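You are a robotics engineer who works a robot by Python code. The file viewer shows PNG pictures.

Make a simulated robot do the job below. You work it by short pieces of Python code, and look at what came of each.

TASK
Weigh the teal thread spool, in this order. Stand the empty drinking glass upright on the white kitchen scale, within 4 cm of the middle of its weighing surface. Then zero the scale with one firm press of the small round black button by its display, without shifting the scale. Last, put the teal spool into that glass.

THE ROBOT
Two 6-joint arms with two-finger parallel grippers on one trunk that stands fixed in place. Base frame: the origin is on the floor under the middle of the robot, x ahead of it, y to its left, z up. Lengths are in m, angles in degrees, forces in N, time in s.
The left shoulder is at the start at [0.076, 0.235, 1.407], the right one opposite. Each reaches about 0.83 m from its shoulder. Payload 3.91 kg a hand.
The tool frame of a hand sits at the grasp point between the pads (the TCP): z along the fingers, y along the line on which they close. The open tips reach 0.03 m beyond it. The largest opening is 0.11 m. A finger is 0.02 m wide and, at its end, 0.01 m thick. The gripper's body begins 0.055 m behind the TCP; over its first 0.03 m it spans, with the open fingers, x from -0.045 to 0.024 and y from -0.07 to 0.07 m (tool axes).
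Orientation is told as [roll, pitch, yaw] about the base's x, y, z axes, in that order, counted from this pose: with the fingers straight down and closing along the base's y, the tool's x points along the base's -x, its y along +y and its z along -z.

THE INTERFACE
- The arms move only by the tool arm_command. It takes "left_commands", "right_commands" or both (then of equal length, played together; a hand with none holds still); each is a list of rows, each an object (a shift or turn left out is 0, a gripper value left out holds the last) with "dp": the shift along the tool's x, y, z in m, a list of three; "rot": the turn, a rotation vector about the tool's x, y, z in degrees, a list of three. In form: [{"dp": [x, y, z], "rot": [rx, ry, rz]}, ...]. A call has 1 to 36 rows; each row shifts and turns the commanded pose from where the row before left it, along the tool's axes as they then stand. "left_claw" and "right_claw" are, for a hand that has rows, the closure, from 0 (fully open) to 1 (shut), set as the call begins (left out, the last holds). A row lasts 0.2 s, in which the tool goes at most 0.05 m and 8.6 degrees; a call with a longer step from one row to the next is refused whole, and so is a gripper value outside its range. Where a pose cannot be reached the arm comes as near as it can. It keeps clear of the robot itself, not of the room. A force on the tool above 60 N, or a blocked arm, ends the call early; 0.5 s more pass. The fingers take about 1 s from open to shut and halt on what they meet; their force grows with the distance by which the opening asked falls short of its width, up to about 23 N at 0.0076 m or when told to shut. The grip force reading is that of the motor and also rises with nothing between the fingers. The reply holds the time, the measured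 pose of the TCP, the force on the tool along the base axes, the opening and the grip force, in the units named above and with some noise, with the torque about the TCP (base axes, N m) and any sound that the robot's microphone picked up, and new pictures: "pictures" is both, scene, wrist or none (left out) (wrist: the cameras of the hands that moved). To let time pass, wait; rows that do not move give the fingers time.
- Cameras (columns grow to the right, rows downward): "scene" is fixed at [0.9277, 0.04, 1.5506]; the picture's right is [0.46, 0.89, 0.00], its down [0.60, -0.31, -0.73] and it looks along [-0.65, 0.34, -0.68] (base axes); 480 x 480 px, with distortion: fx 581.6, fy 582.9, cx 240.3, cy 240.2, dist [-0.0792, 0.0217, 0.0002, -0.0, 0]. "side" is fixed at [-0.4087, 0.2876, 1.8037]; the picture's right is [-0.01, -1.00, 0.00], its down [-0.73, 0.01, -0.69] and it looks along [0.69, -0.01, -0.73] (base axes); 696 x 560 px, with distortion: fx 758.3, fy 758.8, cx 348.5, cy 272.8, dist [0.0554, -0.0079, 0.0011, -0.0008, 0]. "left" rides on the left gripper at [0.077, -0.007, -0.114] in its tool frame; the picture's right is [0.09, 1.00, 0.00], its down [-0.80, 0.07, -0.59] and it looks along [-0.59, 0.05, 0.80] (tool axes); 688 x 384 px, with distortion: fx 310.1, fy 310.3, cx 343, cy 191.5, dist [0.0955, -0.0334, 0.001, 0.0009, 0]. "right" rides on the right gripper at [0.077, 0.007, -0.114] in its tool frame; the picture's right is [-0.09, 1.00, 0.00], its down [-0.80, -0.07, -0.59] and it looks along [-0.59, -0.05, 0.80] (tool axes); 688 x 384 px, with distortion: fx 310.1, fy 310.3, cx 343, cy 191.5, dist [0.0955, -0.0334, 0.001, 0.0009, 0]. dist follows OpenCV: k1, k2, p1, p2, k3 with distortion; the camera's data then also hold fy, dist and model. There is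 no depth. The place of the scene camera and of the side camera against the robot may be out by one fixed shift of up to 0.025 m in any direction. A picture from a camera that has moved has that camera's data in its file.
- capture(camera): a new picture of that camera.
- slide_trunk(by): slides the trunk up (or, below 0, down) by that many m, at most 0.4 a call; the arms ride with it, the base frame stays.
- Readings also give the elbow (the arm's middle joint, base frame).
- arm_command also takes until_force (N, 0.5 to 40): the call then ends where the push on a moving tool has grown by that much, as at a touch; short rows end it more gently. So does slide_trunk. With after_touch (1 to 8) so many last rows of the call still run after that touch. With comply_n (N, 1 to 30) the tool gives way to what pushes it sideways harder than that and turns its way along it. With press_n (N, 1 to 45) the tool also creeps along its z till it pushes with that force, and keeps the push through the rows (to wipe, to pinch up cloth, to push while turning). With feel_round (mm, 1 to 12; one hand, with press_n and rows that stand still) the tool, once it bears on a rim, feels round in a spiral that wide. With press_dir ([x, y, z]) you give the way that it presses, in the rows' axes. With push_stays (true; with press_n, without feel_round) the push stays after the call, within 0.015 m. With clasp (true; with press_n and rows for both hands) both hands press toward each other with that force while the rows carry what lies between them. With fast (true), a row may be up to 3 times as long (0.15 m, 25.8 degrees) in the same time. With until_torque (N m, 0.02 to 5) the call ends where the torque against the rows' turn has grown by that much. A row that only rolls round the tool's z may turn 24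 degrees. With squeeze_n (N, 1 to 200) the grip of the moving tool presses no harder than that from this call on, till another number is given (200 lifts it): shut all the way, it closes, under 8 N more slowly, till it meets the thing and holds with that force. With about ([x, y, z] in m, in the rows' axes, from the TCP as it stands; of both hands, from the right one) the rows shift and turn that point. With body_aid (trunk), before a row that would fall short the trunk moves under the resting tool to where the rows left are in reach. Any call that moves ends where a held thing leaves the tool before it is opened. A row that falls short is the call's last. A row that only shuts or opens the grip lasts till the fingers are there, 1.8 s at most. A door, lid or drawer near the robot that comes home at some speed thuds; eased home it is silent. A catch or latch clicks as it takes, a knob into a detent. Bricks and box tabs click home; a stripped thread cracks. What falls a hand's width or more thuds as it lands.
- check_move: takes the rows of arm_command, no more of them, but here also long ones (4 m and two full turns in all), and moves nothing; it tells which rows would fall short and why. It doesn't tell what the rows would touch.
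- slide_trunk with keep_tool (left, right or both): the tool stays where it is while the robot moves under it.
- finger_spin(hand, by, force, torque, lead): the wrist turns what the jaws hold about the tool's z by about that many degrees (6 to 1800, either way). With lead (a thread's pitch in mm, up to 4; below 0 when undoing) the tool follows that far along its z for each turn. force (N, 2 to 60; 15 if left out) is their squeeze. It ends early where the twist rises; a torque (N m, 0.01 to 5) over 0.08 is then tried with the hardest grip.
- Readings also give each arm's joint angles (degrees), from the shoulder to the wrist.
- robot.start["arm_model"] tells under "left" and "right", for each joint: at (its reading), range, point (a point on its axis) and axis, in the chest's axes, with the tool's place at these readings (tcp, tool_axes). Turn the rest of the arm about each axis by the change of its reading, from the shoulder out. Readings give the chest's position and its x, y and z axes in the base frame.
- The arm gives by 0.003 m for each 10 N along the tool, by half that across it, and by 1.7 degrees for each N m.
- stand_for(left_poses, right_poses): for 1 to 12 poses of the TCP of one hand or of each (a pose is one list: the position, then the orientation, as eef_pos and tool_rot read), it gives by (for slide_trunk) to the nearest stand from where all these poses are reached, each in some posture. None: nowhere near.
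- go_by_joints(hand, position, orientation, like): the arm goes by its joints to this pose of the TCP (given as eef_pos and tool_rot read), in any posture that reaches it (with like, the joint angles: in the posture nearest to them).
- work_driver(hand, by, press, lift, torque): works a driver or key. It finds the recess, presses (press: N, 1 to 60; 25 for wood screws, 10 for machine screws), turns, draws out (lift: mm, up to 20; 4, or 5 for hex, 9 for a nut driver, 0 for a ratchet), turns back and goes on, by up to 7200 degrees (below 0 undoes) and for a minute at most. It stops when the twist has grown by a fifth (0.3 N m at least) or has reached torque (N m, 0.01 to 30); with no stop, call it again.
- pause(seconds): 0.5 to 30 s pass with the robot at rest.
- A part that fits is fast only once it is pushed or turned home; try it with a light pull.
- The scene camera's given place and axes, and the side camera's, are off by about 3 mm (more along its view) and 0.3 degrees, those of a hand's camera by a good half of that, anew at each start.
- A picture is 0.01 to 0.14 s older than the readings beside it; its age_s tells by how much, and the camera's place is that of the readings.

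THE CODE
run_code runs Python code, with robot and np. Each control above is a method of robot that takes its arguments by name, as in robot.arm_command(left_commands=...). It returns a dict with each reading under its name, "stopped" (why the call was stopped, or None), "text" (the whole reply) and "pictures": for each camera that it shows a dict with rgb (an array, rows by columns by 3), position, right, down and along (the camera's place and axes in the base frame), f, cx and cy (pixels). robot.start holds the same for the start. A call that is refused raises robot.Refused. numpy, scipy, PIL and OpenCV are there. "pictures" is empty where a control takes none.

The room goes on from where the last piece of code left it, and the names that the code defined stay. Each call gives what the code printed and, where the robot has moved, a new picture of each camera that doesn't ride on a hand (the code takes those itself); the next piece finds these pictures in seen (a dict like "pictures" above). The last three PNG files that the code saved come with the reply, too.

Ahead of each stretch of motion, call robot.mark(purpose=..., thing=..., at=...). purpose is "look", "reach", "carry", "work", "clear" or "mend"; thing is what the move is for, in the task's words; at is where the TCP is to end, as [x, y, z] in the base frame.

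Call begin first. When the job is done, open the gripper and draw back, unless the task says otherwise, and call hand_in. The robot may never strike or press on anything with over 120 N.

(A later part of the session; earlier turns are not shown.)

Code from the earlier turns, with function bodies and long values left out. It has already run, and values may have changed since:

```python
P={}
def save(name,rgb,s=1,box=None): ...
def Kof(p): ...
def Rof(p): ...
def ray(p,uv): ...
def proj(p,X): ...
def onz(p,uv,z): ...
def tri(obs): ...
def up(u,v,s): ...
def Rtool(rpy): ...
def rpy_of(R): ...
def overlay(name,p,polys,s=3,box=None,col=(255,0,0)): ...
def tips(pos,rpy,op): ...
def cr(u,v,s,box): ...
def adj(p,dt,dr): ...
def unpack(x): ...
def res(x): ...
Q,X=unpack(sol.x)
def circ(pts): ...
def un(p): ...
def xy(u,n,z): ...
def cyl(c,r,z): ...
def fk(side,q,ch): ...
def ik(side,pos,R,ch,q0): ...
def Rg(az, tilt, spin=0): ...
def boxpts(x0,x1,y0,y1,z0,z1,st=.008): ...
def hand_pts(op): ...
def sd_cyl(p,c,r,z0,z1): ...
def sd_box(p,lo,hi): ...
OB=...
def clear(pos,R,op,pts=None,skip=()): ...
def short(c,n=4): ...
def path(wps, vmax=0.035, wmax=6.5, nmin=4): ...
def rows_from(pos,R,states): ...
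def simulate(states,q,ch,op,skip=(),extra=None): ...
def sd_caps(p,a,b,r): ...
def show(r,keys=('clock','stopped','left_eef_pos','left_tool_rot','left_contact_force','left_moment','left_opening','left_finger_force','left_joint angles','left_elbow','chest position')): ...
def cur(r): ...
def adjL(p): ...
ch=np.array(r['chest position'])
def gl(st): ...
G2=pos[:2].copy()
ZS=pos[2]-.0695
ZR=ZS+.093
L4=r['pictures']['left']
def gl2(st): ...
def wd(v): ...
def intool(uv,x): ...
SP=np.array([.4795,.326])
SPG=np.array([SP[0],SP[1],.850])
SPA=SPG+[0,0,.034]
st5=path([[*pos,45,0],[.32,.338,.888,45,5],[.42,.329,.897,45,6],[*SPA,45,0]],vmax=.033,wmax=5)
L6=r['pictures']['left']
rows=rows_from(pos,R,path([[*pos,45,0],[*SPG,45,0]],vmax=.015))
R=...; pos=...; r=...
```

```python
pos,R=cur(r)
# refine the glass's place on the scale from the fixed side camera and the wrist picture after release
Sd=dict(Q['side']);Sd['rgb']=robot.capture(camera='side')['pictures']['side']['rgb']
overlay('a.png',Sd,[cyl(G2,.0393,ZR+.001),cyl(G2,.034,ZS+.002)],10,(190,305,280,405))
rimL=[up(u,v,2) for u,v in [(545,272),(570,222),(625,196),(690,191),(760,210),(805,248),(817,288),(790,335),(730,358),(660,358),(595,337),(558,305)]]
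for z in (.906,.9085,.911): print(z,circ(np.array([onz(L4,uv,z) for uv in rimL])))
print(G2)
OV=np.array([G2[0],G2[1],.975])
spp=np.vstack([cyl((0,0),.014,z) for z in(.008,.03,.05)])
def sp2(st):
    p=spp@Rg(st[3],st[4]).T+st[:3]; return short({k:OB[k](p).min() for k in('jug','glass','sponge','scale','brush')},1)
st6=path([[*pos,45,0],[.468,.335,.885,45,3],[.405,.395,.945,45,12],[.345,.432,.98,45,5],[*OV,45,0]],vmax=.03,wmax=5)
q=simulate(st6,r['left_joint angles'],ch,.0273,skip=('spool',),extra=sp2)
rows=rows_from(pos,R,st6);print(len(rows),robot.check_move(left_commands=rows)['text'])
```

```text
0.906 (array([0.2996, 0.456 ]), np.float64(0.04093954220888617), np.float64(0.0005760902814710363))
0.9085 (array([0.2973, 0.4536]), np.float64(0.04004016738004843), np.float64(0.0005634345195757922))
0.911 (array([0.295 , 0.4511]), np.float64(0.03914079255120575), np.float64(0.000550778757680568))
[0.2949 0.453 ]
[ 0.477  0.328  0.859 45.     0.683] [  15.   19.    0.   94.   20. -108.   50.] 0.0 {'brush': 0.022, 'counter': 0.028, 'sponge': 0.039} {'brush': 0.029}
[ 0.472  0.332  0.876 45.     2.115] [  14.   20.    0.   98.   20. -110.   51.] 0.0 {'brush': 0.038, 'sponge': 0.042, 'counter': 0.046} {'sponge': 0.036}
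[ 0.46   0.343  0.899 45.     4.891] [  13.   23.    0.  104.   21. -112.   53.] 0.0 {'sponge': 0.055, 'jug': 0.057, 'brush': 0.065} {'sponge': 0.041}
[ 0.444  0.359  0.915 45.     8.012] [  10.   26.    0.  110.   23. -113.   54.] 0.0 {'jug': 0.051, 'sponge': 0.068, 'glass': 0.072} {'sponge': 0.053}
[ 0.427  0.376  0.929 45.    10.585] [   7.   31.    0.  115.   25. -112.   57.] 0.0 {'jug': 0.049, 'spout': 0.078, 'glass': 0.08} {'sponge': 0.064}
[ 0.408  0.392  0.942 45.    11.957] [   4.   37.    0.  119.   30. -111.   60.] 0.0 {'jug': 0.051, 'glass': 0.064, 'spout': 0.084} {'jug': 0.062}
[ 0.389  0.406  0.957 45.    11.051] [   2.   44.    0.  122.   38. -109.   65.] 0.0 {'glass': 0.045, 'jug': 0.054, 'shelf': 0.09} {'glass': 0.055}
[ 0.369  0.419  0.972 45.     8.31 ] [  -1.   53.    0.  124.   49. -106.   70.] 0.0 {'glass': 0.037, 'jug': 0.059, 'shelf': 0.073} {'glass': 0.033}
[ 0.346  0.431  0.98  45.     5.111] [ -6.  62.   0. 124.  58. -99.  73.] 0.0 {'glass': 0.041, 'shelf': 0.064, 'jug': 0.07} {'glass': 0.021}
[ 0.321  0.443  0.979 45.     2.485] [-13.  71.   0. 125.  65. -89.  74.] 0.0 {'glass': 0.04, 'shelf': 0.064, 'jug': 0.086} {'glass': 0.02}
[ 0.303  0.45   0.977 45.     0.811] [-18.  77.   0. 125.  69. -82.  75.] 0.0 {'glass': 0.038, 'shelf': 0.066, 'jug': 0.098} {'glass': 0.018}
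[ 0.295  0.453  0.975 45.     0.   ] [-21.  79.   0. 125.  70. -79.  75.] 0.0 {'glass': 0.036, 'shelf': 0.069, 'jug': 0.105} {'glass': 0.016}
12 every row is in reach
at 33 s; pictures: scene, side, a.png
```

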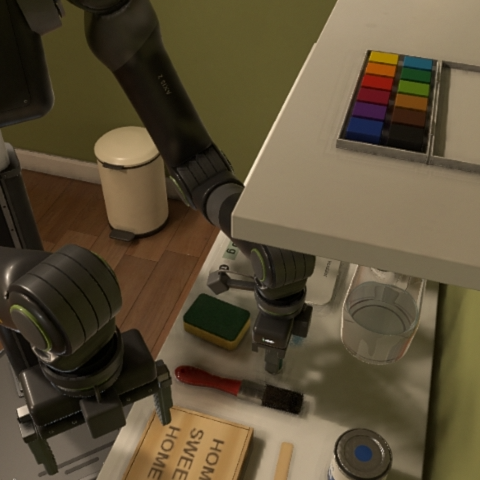

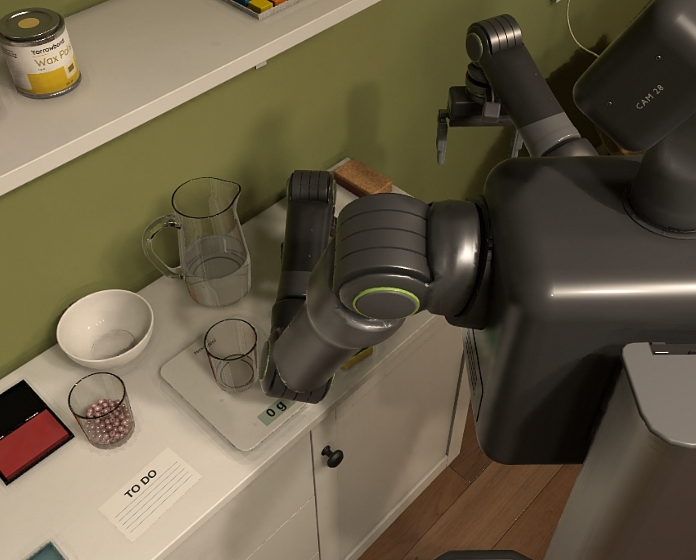

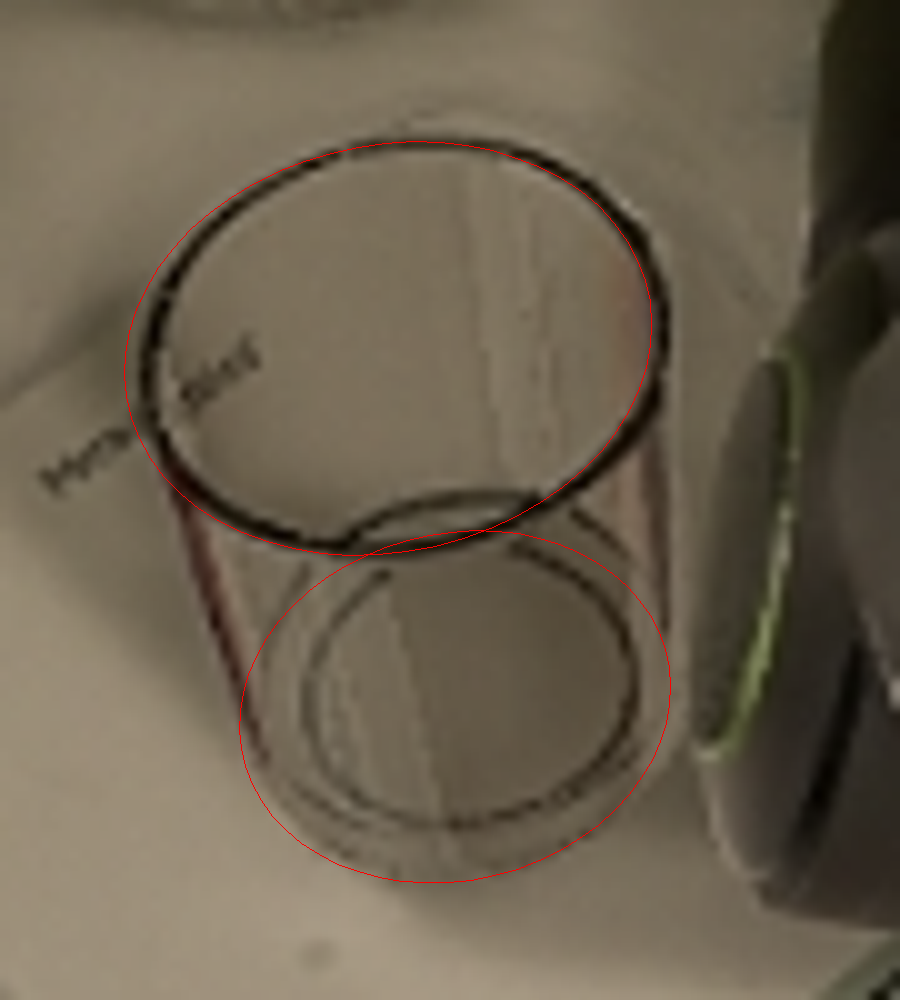

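```python
G2=np.array([.2955,.4515]);ZR=.9105;ZS=.8175
OV=np.array([G2[0],G2[1],.975])
st6=path([[*pos,45,0],[.468,.335,.885,45,3],[.405,.395,.945,45,12],[.345,.431,.98,45,5],[*OV,45,0]],vmax=.03,wmax=5)
rows=rows_from(pos,R,st6)
robot.mark(purpose='carry',thing='teal thread spool',at=[G2[0],G2[1],.877])
r=robot.arm_command(left_commands=rows,pictures='wrist'); show(r)
L8=r['pictures']['left'];pos,R=cur(r)
overlay('b.png',L8,[cyl(G2,.039,ZR),cyl(G2,.033,ZS+.01),np.array([[*G2,ZS+.01]])]+tips(pos,r['left_tool_rot'],r['left_opening']),5,(220,10,470,230))
```

```text
{'clock': 35.4, 'stopped': None, 'left_eef_pos': [0.2949, 0.4514, 0.975], 'left_tool_rot': [-0.1, -0.2, 44.9], 'left_contact_force': [0.2, -0.3, -0.9], 'left_moment': [0.0, -0.02, 0.01], 'left_opening': 0.0273, 'left_finger_force': 7.9, 'left_joint angles': [-21.1, 78.7, 0.0, 126.5, 69.2, -79.4, 76.1], 'left_elbow': [0.038, 0.5782, 1.225], 'chest position': [0.0033, 0.0029, 1.2908]}
at 35 s; pictures: scene, side, b.png
```

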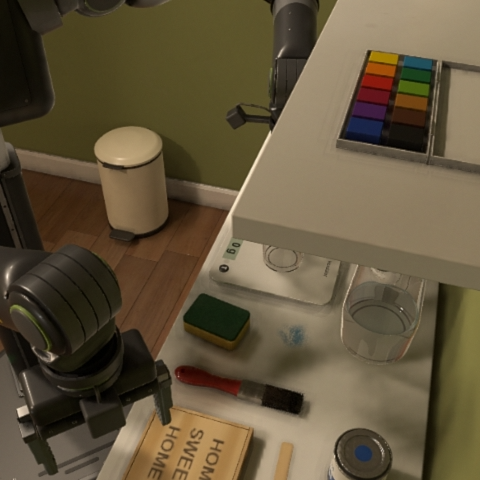

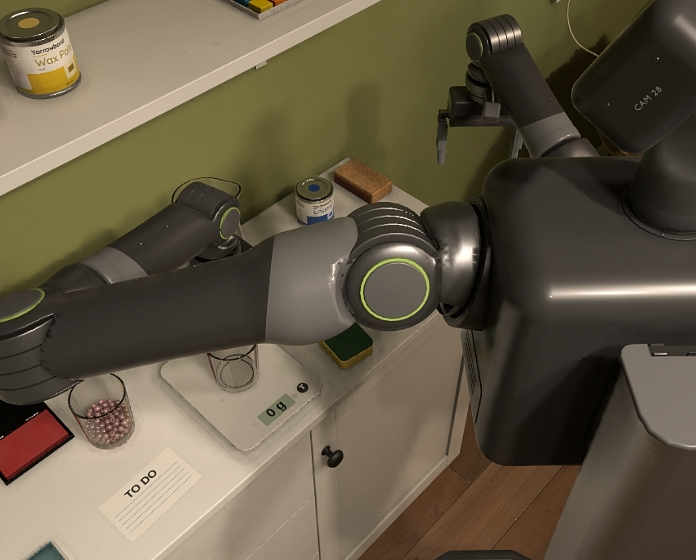

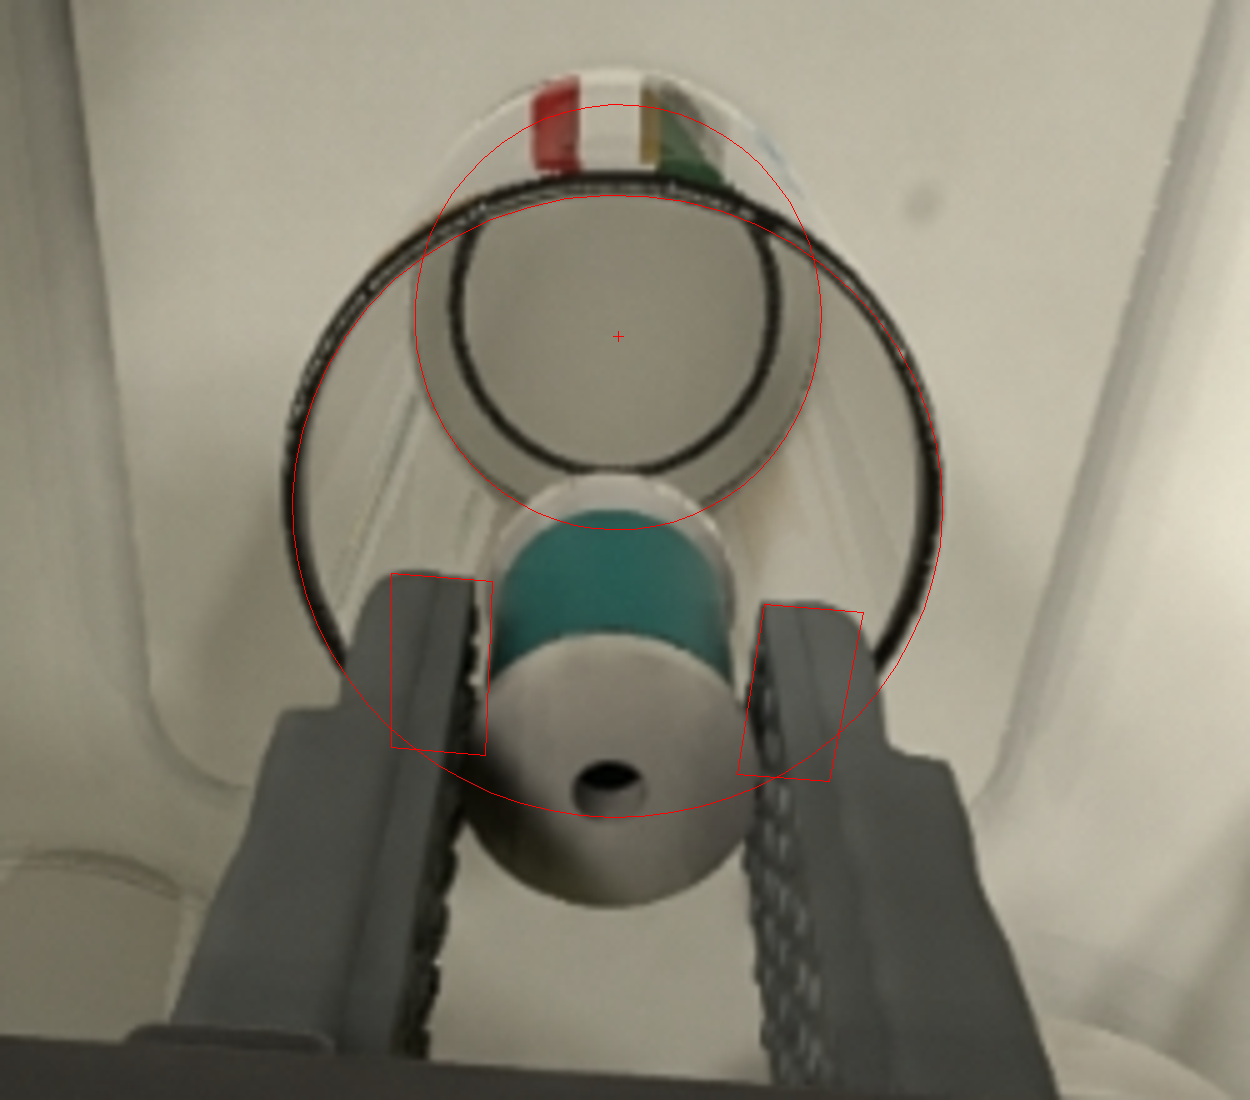

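```python
pos,R=cur(r)
rows=rows_from(pos,R,path([[*pos,45,0],[G2[0]-.0003,G2[1]-.0005,.887,45,0]],vmax=.014))
r=robot.arm_command(left_commands=rows); show(r)
if r['stopped'] is None and np.linalg.norm(r['left_contact_force'])<2.5:
    pos,R=cur(r)
    d=np.r_[(G2-[.0003,.0005]-pos[:2])/3,0]
    rows=[wd(np.array([0,0,-.002])+d) for _ in range(3)]+[wd([0,0,-.0012]) for _ in range(8)]
    r=robot.arm_command(left_commands=rows,until_force=2.5,pictures='wrist'); show(r)
    L9=r['pictures']['left'];pos,R=cur(r)
    overlay('b.png',L9,[cyl(G2,.039,ZR),cyl(G2,.033,ZS+.01)],2)
```

```text
{'clock': 37.7, 'stopped': None, 'left_eef_pos': [0.2954, 0.4496, 0.8865], 'left_tool_rot': [-0.1, -0.3, 44.9], 'left_contact_force': [0.3, -0.1, 0.0], 'left_moment': [-0.02, -0.03, -0.01], 'left_opening': 0.0273, 'left_finger_force': 8.7, 'left_joint angles': [-18.2, 54.9, 0.0, 117.4, 51.4, -88.5, 62.6], 'left_elbow': [0.0072, 0.5187, 1.097], 'chest position': [0.0032, 0.0026, 1.2908]}
{'clock': 39.2, 'stopped': "stopped in row 5 (left hand): the force on the tool changed by as much as was asked; the commanded pose now lies on the row's line, as far along as the tool got", 'left_eef_pos': [0.295, 0.4517, 0.8802], 'left_tool_rot': [-0.1, -0.3, 44.9], 'left_contact_force': [-0.4, -1.3, -1.4], 'left_moment': [0.0, 0.02, -0.03], 'left_opening': 0.0273, 'left_finger_force': 8.5, 'left_joint angles': [-18.2, 53.9, 0.0, 116.3, 50.5, -88.2, 61.5], 'left_elbow': [0.009, 0.5149, 1.0915], 'chest position': [0.0033, 0.0027, 1.2908]}
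at 39 s; pictures: scene, side, b.png
```

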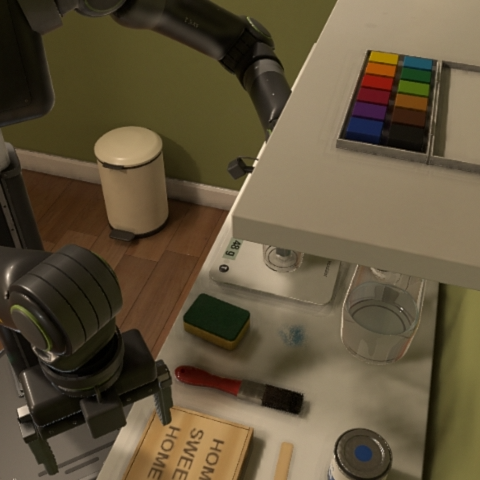

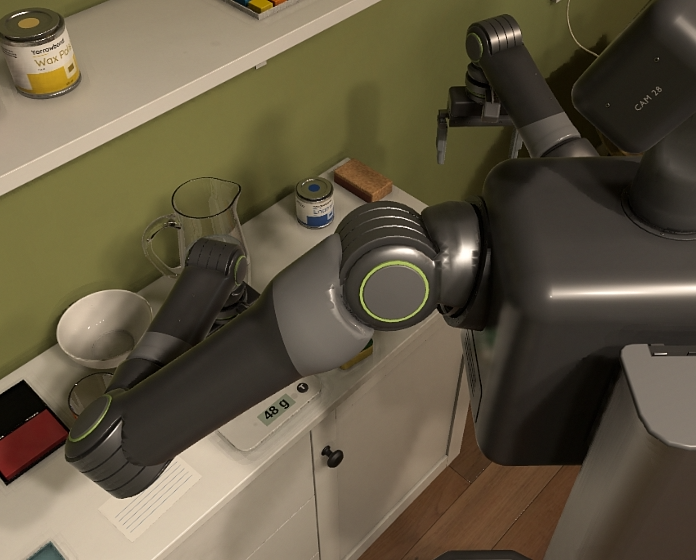

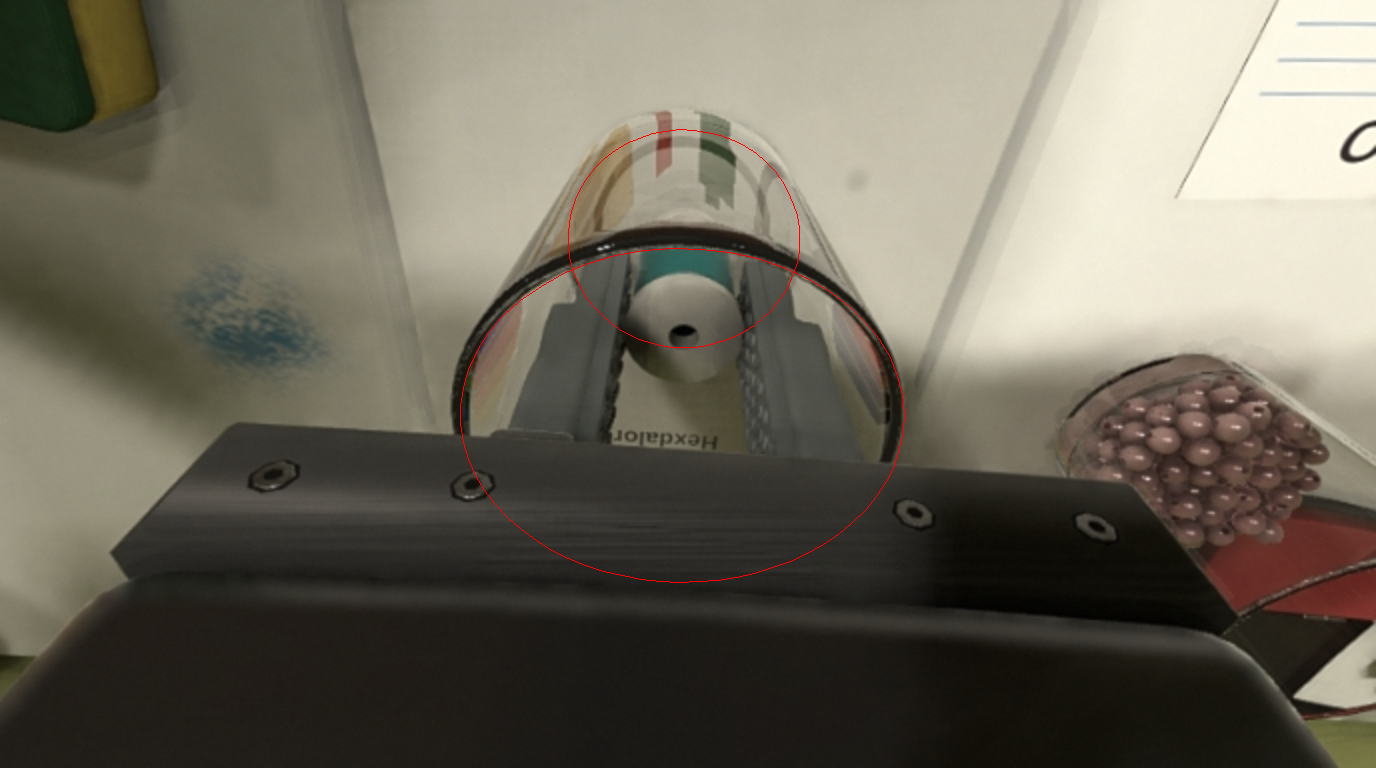

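```python
pos,R=cur(r)
END=np.array([.29,.40,1.02])
robot.mark(purpose='clear',thing='teal thread spool',at=END.tolist())
rows=[{},{}]+rows_from(pos,R,path([[*pos,45,0],[pos[0],pos[1]-.0005,.965,45,0]],vmax=.016))
r=robot.arm_command(left_commands=rows,left_claw=0.69,pictures='wrist'); show(r)
save('b.png',r['pictures']['left']['rgb'],2)
pos,R=cur(r)
st7=path([[*pos,45,0],[.293,.435,1.0,45,0],[*END,45,0]],vmax=.03)
q=simulate(st7,r['left_joint angles'],ch,.11,skip=('spool',))
rows=rows_from(pos,R,st7);print(robot.check_move(left_commands=rows)['text'])
```

```text
{'clock': 42.1, 'stopped': None, 'left_eef_pos': [0.2952, 0.4517, 0.9646], 'left_tool_rot': [-0.1, 0.3, 45.3], 'left_contact_force': [0.7, 0.5, -0.1], 'left_moment': [0.02, 0.0, -0.01], 'left_opening': 0.034, 'left_finger_force': 0.2, 'left_joint angles': [-20.4, 75.5, 0.0, 125.1, 67.7, -81.4, 74.4], 'left_elbow': [0.0329, 0.5731, 1.204], 'chest position': [0.0034, 0.0029, 1.2908]}
[ 0.295  0.45   0.973 45.     0.   ] [-21.  78.   0. 125.  69. -80.  75.] 0.0 {'glass': 0.036, 'shelf': 0.071, 'bead': 0.105} 
[ 0.294  0.442  0.99  45.     0.   ] [-21.  82.   0. 128.  72. -78.  78.] 0.0 {'glass': 0.05, 'shelf': 0.06, 'jug': 0.11} 
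[ 0.292  0.424  1.009 45.     0.   ] [-19.  85.   0. 132.  74. -79.  83.] 0.0 {'shelf': 0.054, 'glass': 0.069, 'jug': 0.123} 
[ 0.291  0.409  1.017 45.     0.   ] [-16.  82.   0. 135.  74. -84.  85.] 0.0 {'shelf': 0.058, 'glass': 0.077, 'jug': 0.132} 
[ 0.29  0.4   1.02 45.    0.  ] [-14.  80.   0. 136.  74. -87.  87.] 0.0 {'shelf': 0.062, 'glass': 0.08, 'jug': 0.137} 
every row is in reach
at 42 s; pictures: scene, side, b.png
```

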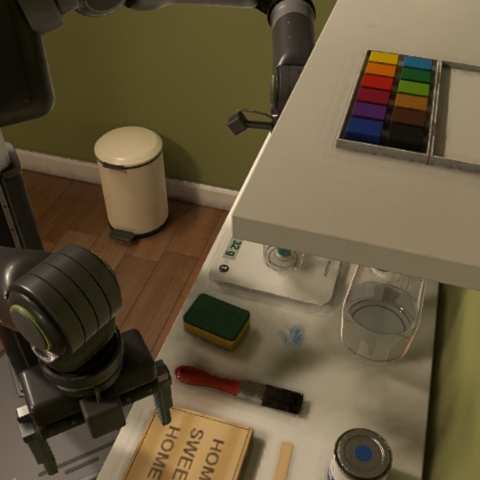

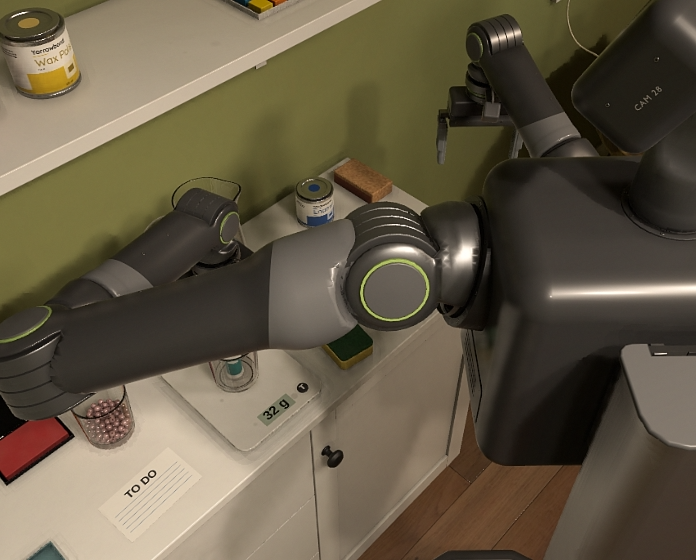

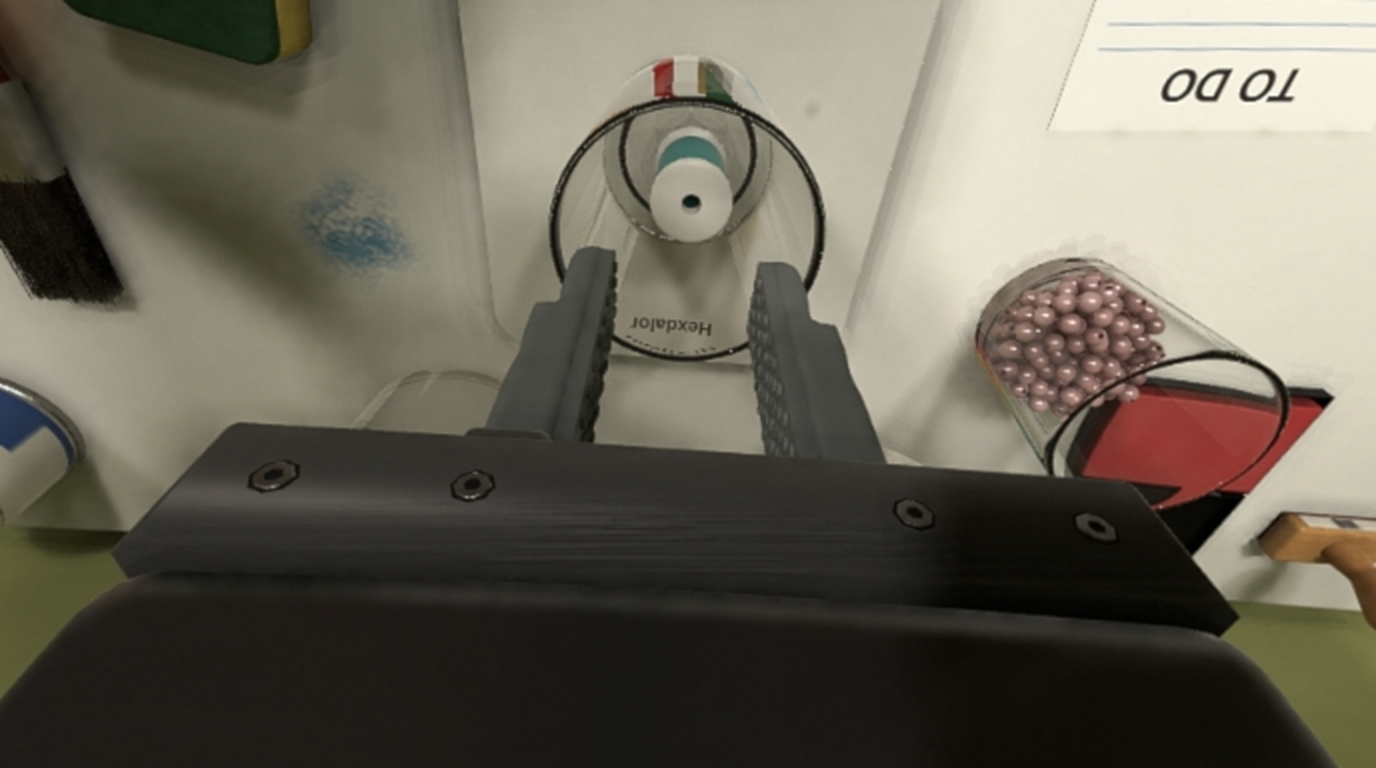

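```python
r=robot.arm_command(left_commands=rows,left_claw=0.0,pictures='wrist'); show(r)
save('b.png',r['pictures']['left']['rgb'],2)
s1=robot.capture(camera='side')['pictures']['side']['rgb'];c1=robot.capture(camera='scene')['pictures']['scene']['rgb']
save('a.png',np.hstack([P['side']['rgb'][280:480,130:400],s1[280:480,130:400]]),3)
save('c.png',np.hstack([P['scene']['rgb'][220:480,130:450],c1[220:480,130:450]]),2.5)
print('glass from scale centre',np.linalg.norm(G2-xy(-.1095,.5185,0)[:2]))
```

```text
{'clock': 43.7, 'stopped': None, 'left_eef_pos': [0.2903, 0.399, 1.0209], 'left_tool_rot': [0.2, -0.1, 44.7], 'left_contact_force': [-0.7, 0.6, 0.2], 'left_moment': [0.02, 0.01, 0.0], 'left_opening': 0.1096, 'left_finger_force': 0.1, 'left_joint angles': [-13.4, 79.1, 0.0, 137.2, 73.1, -88.9, 87.6], 'left_elbow': [0.0614, 0.5808, 1.2252], 'chest position': [0.0033, 0.0027, 1.2908]}
glass from scale centre 0.010042156598794037
at 44 s; pictures: scene, side, b.png, a.png, c.png
```

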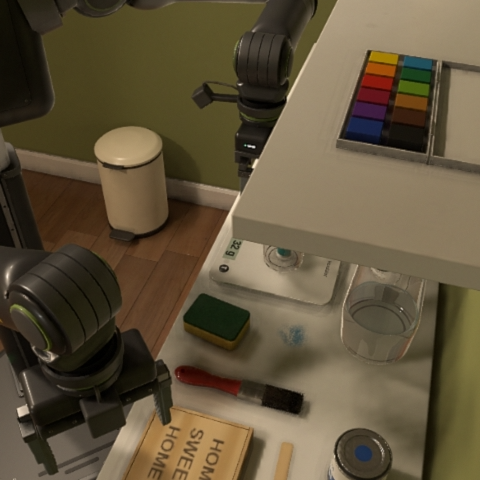

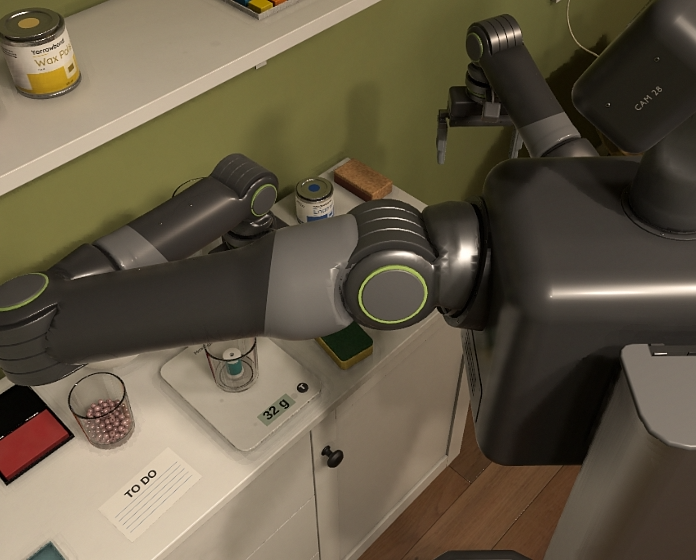

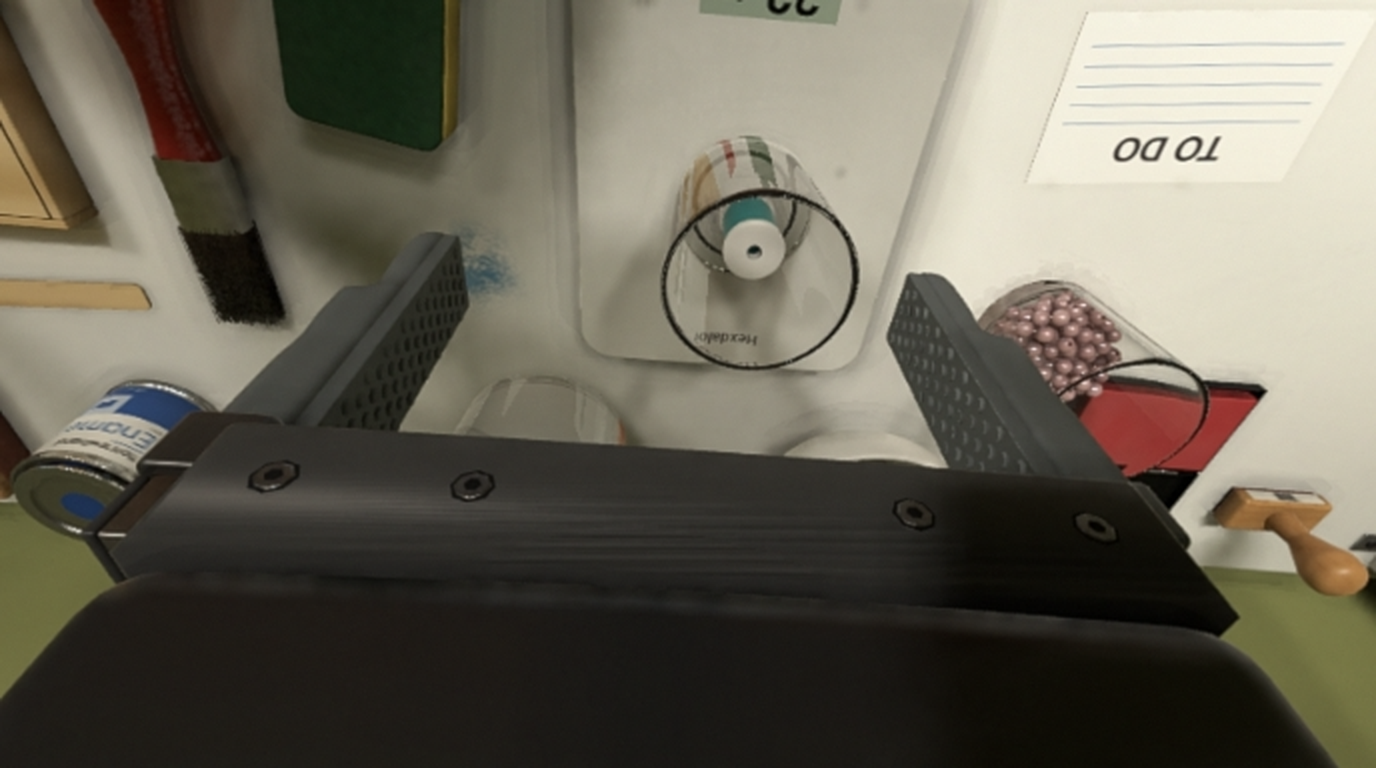

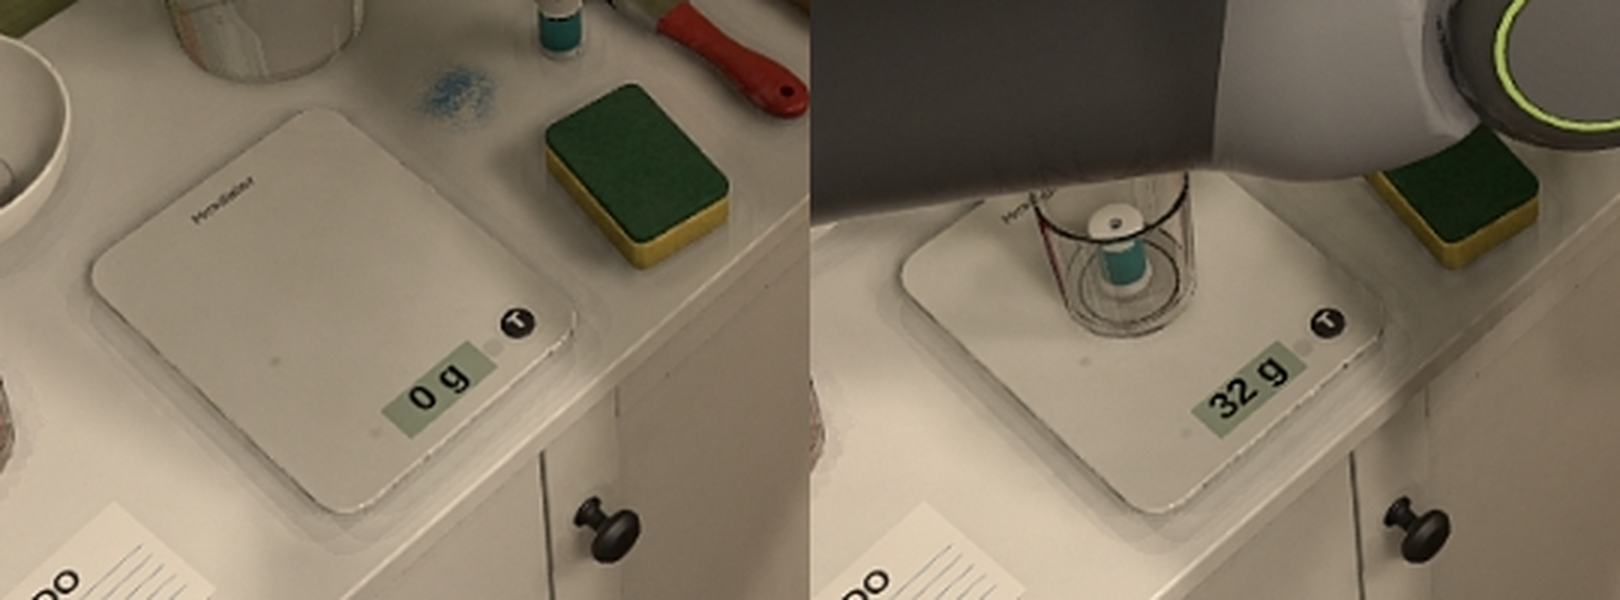

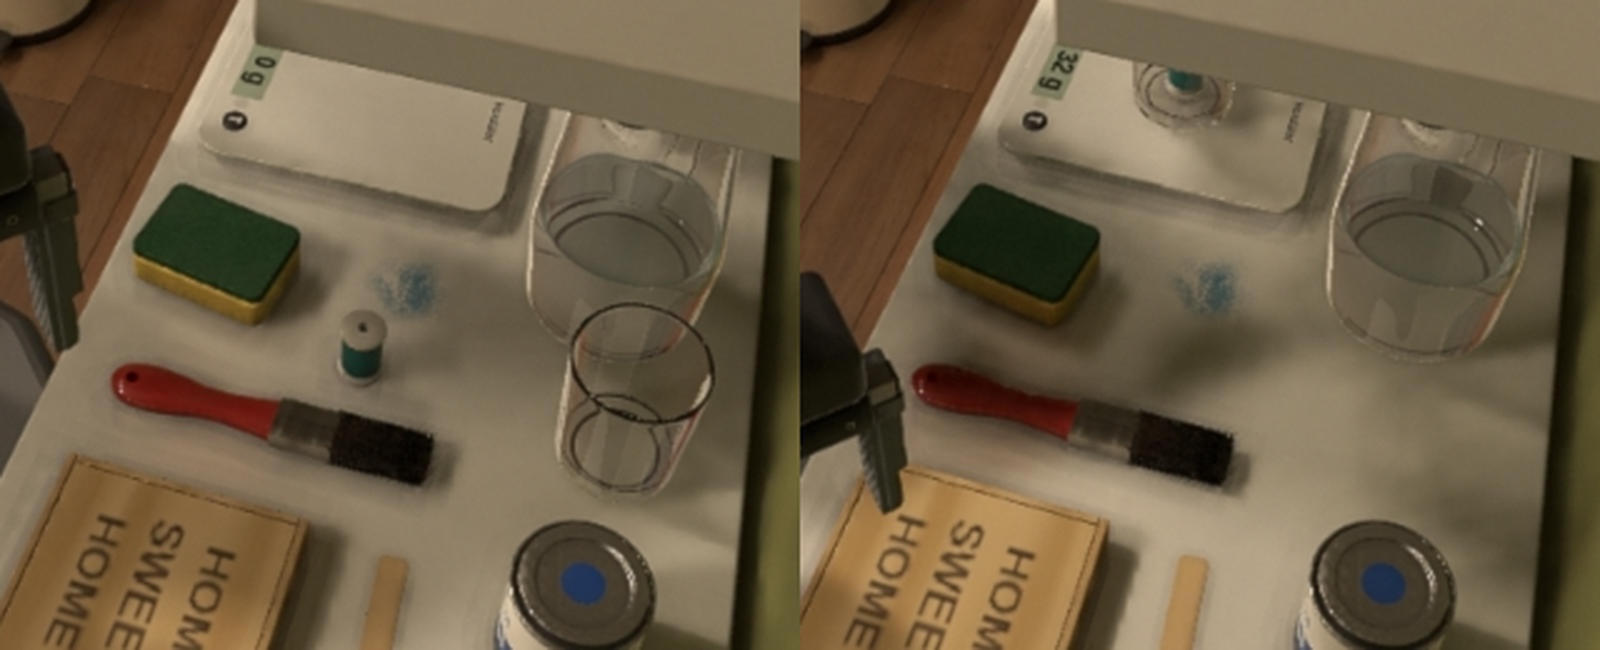

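Request:
hand_in()

```text
Handed in.
```

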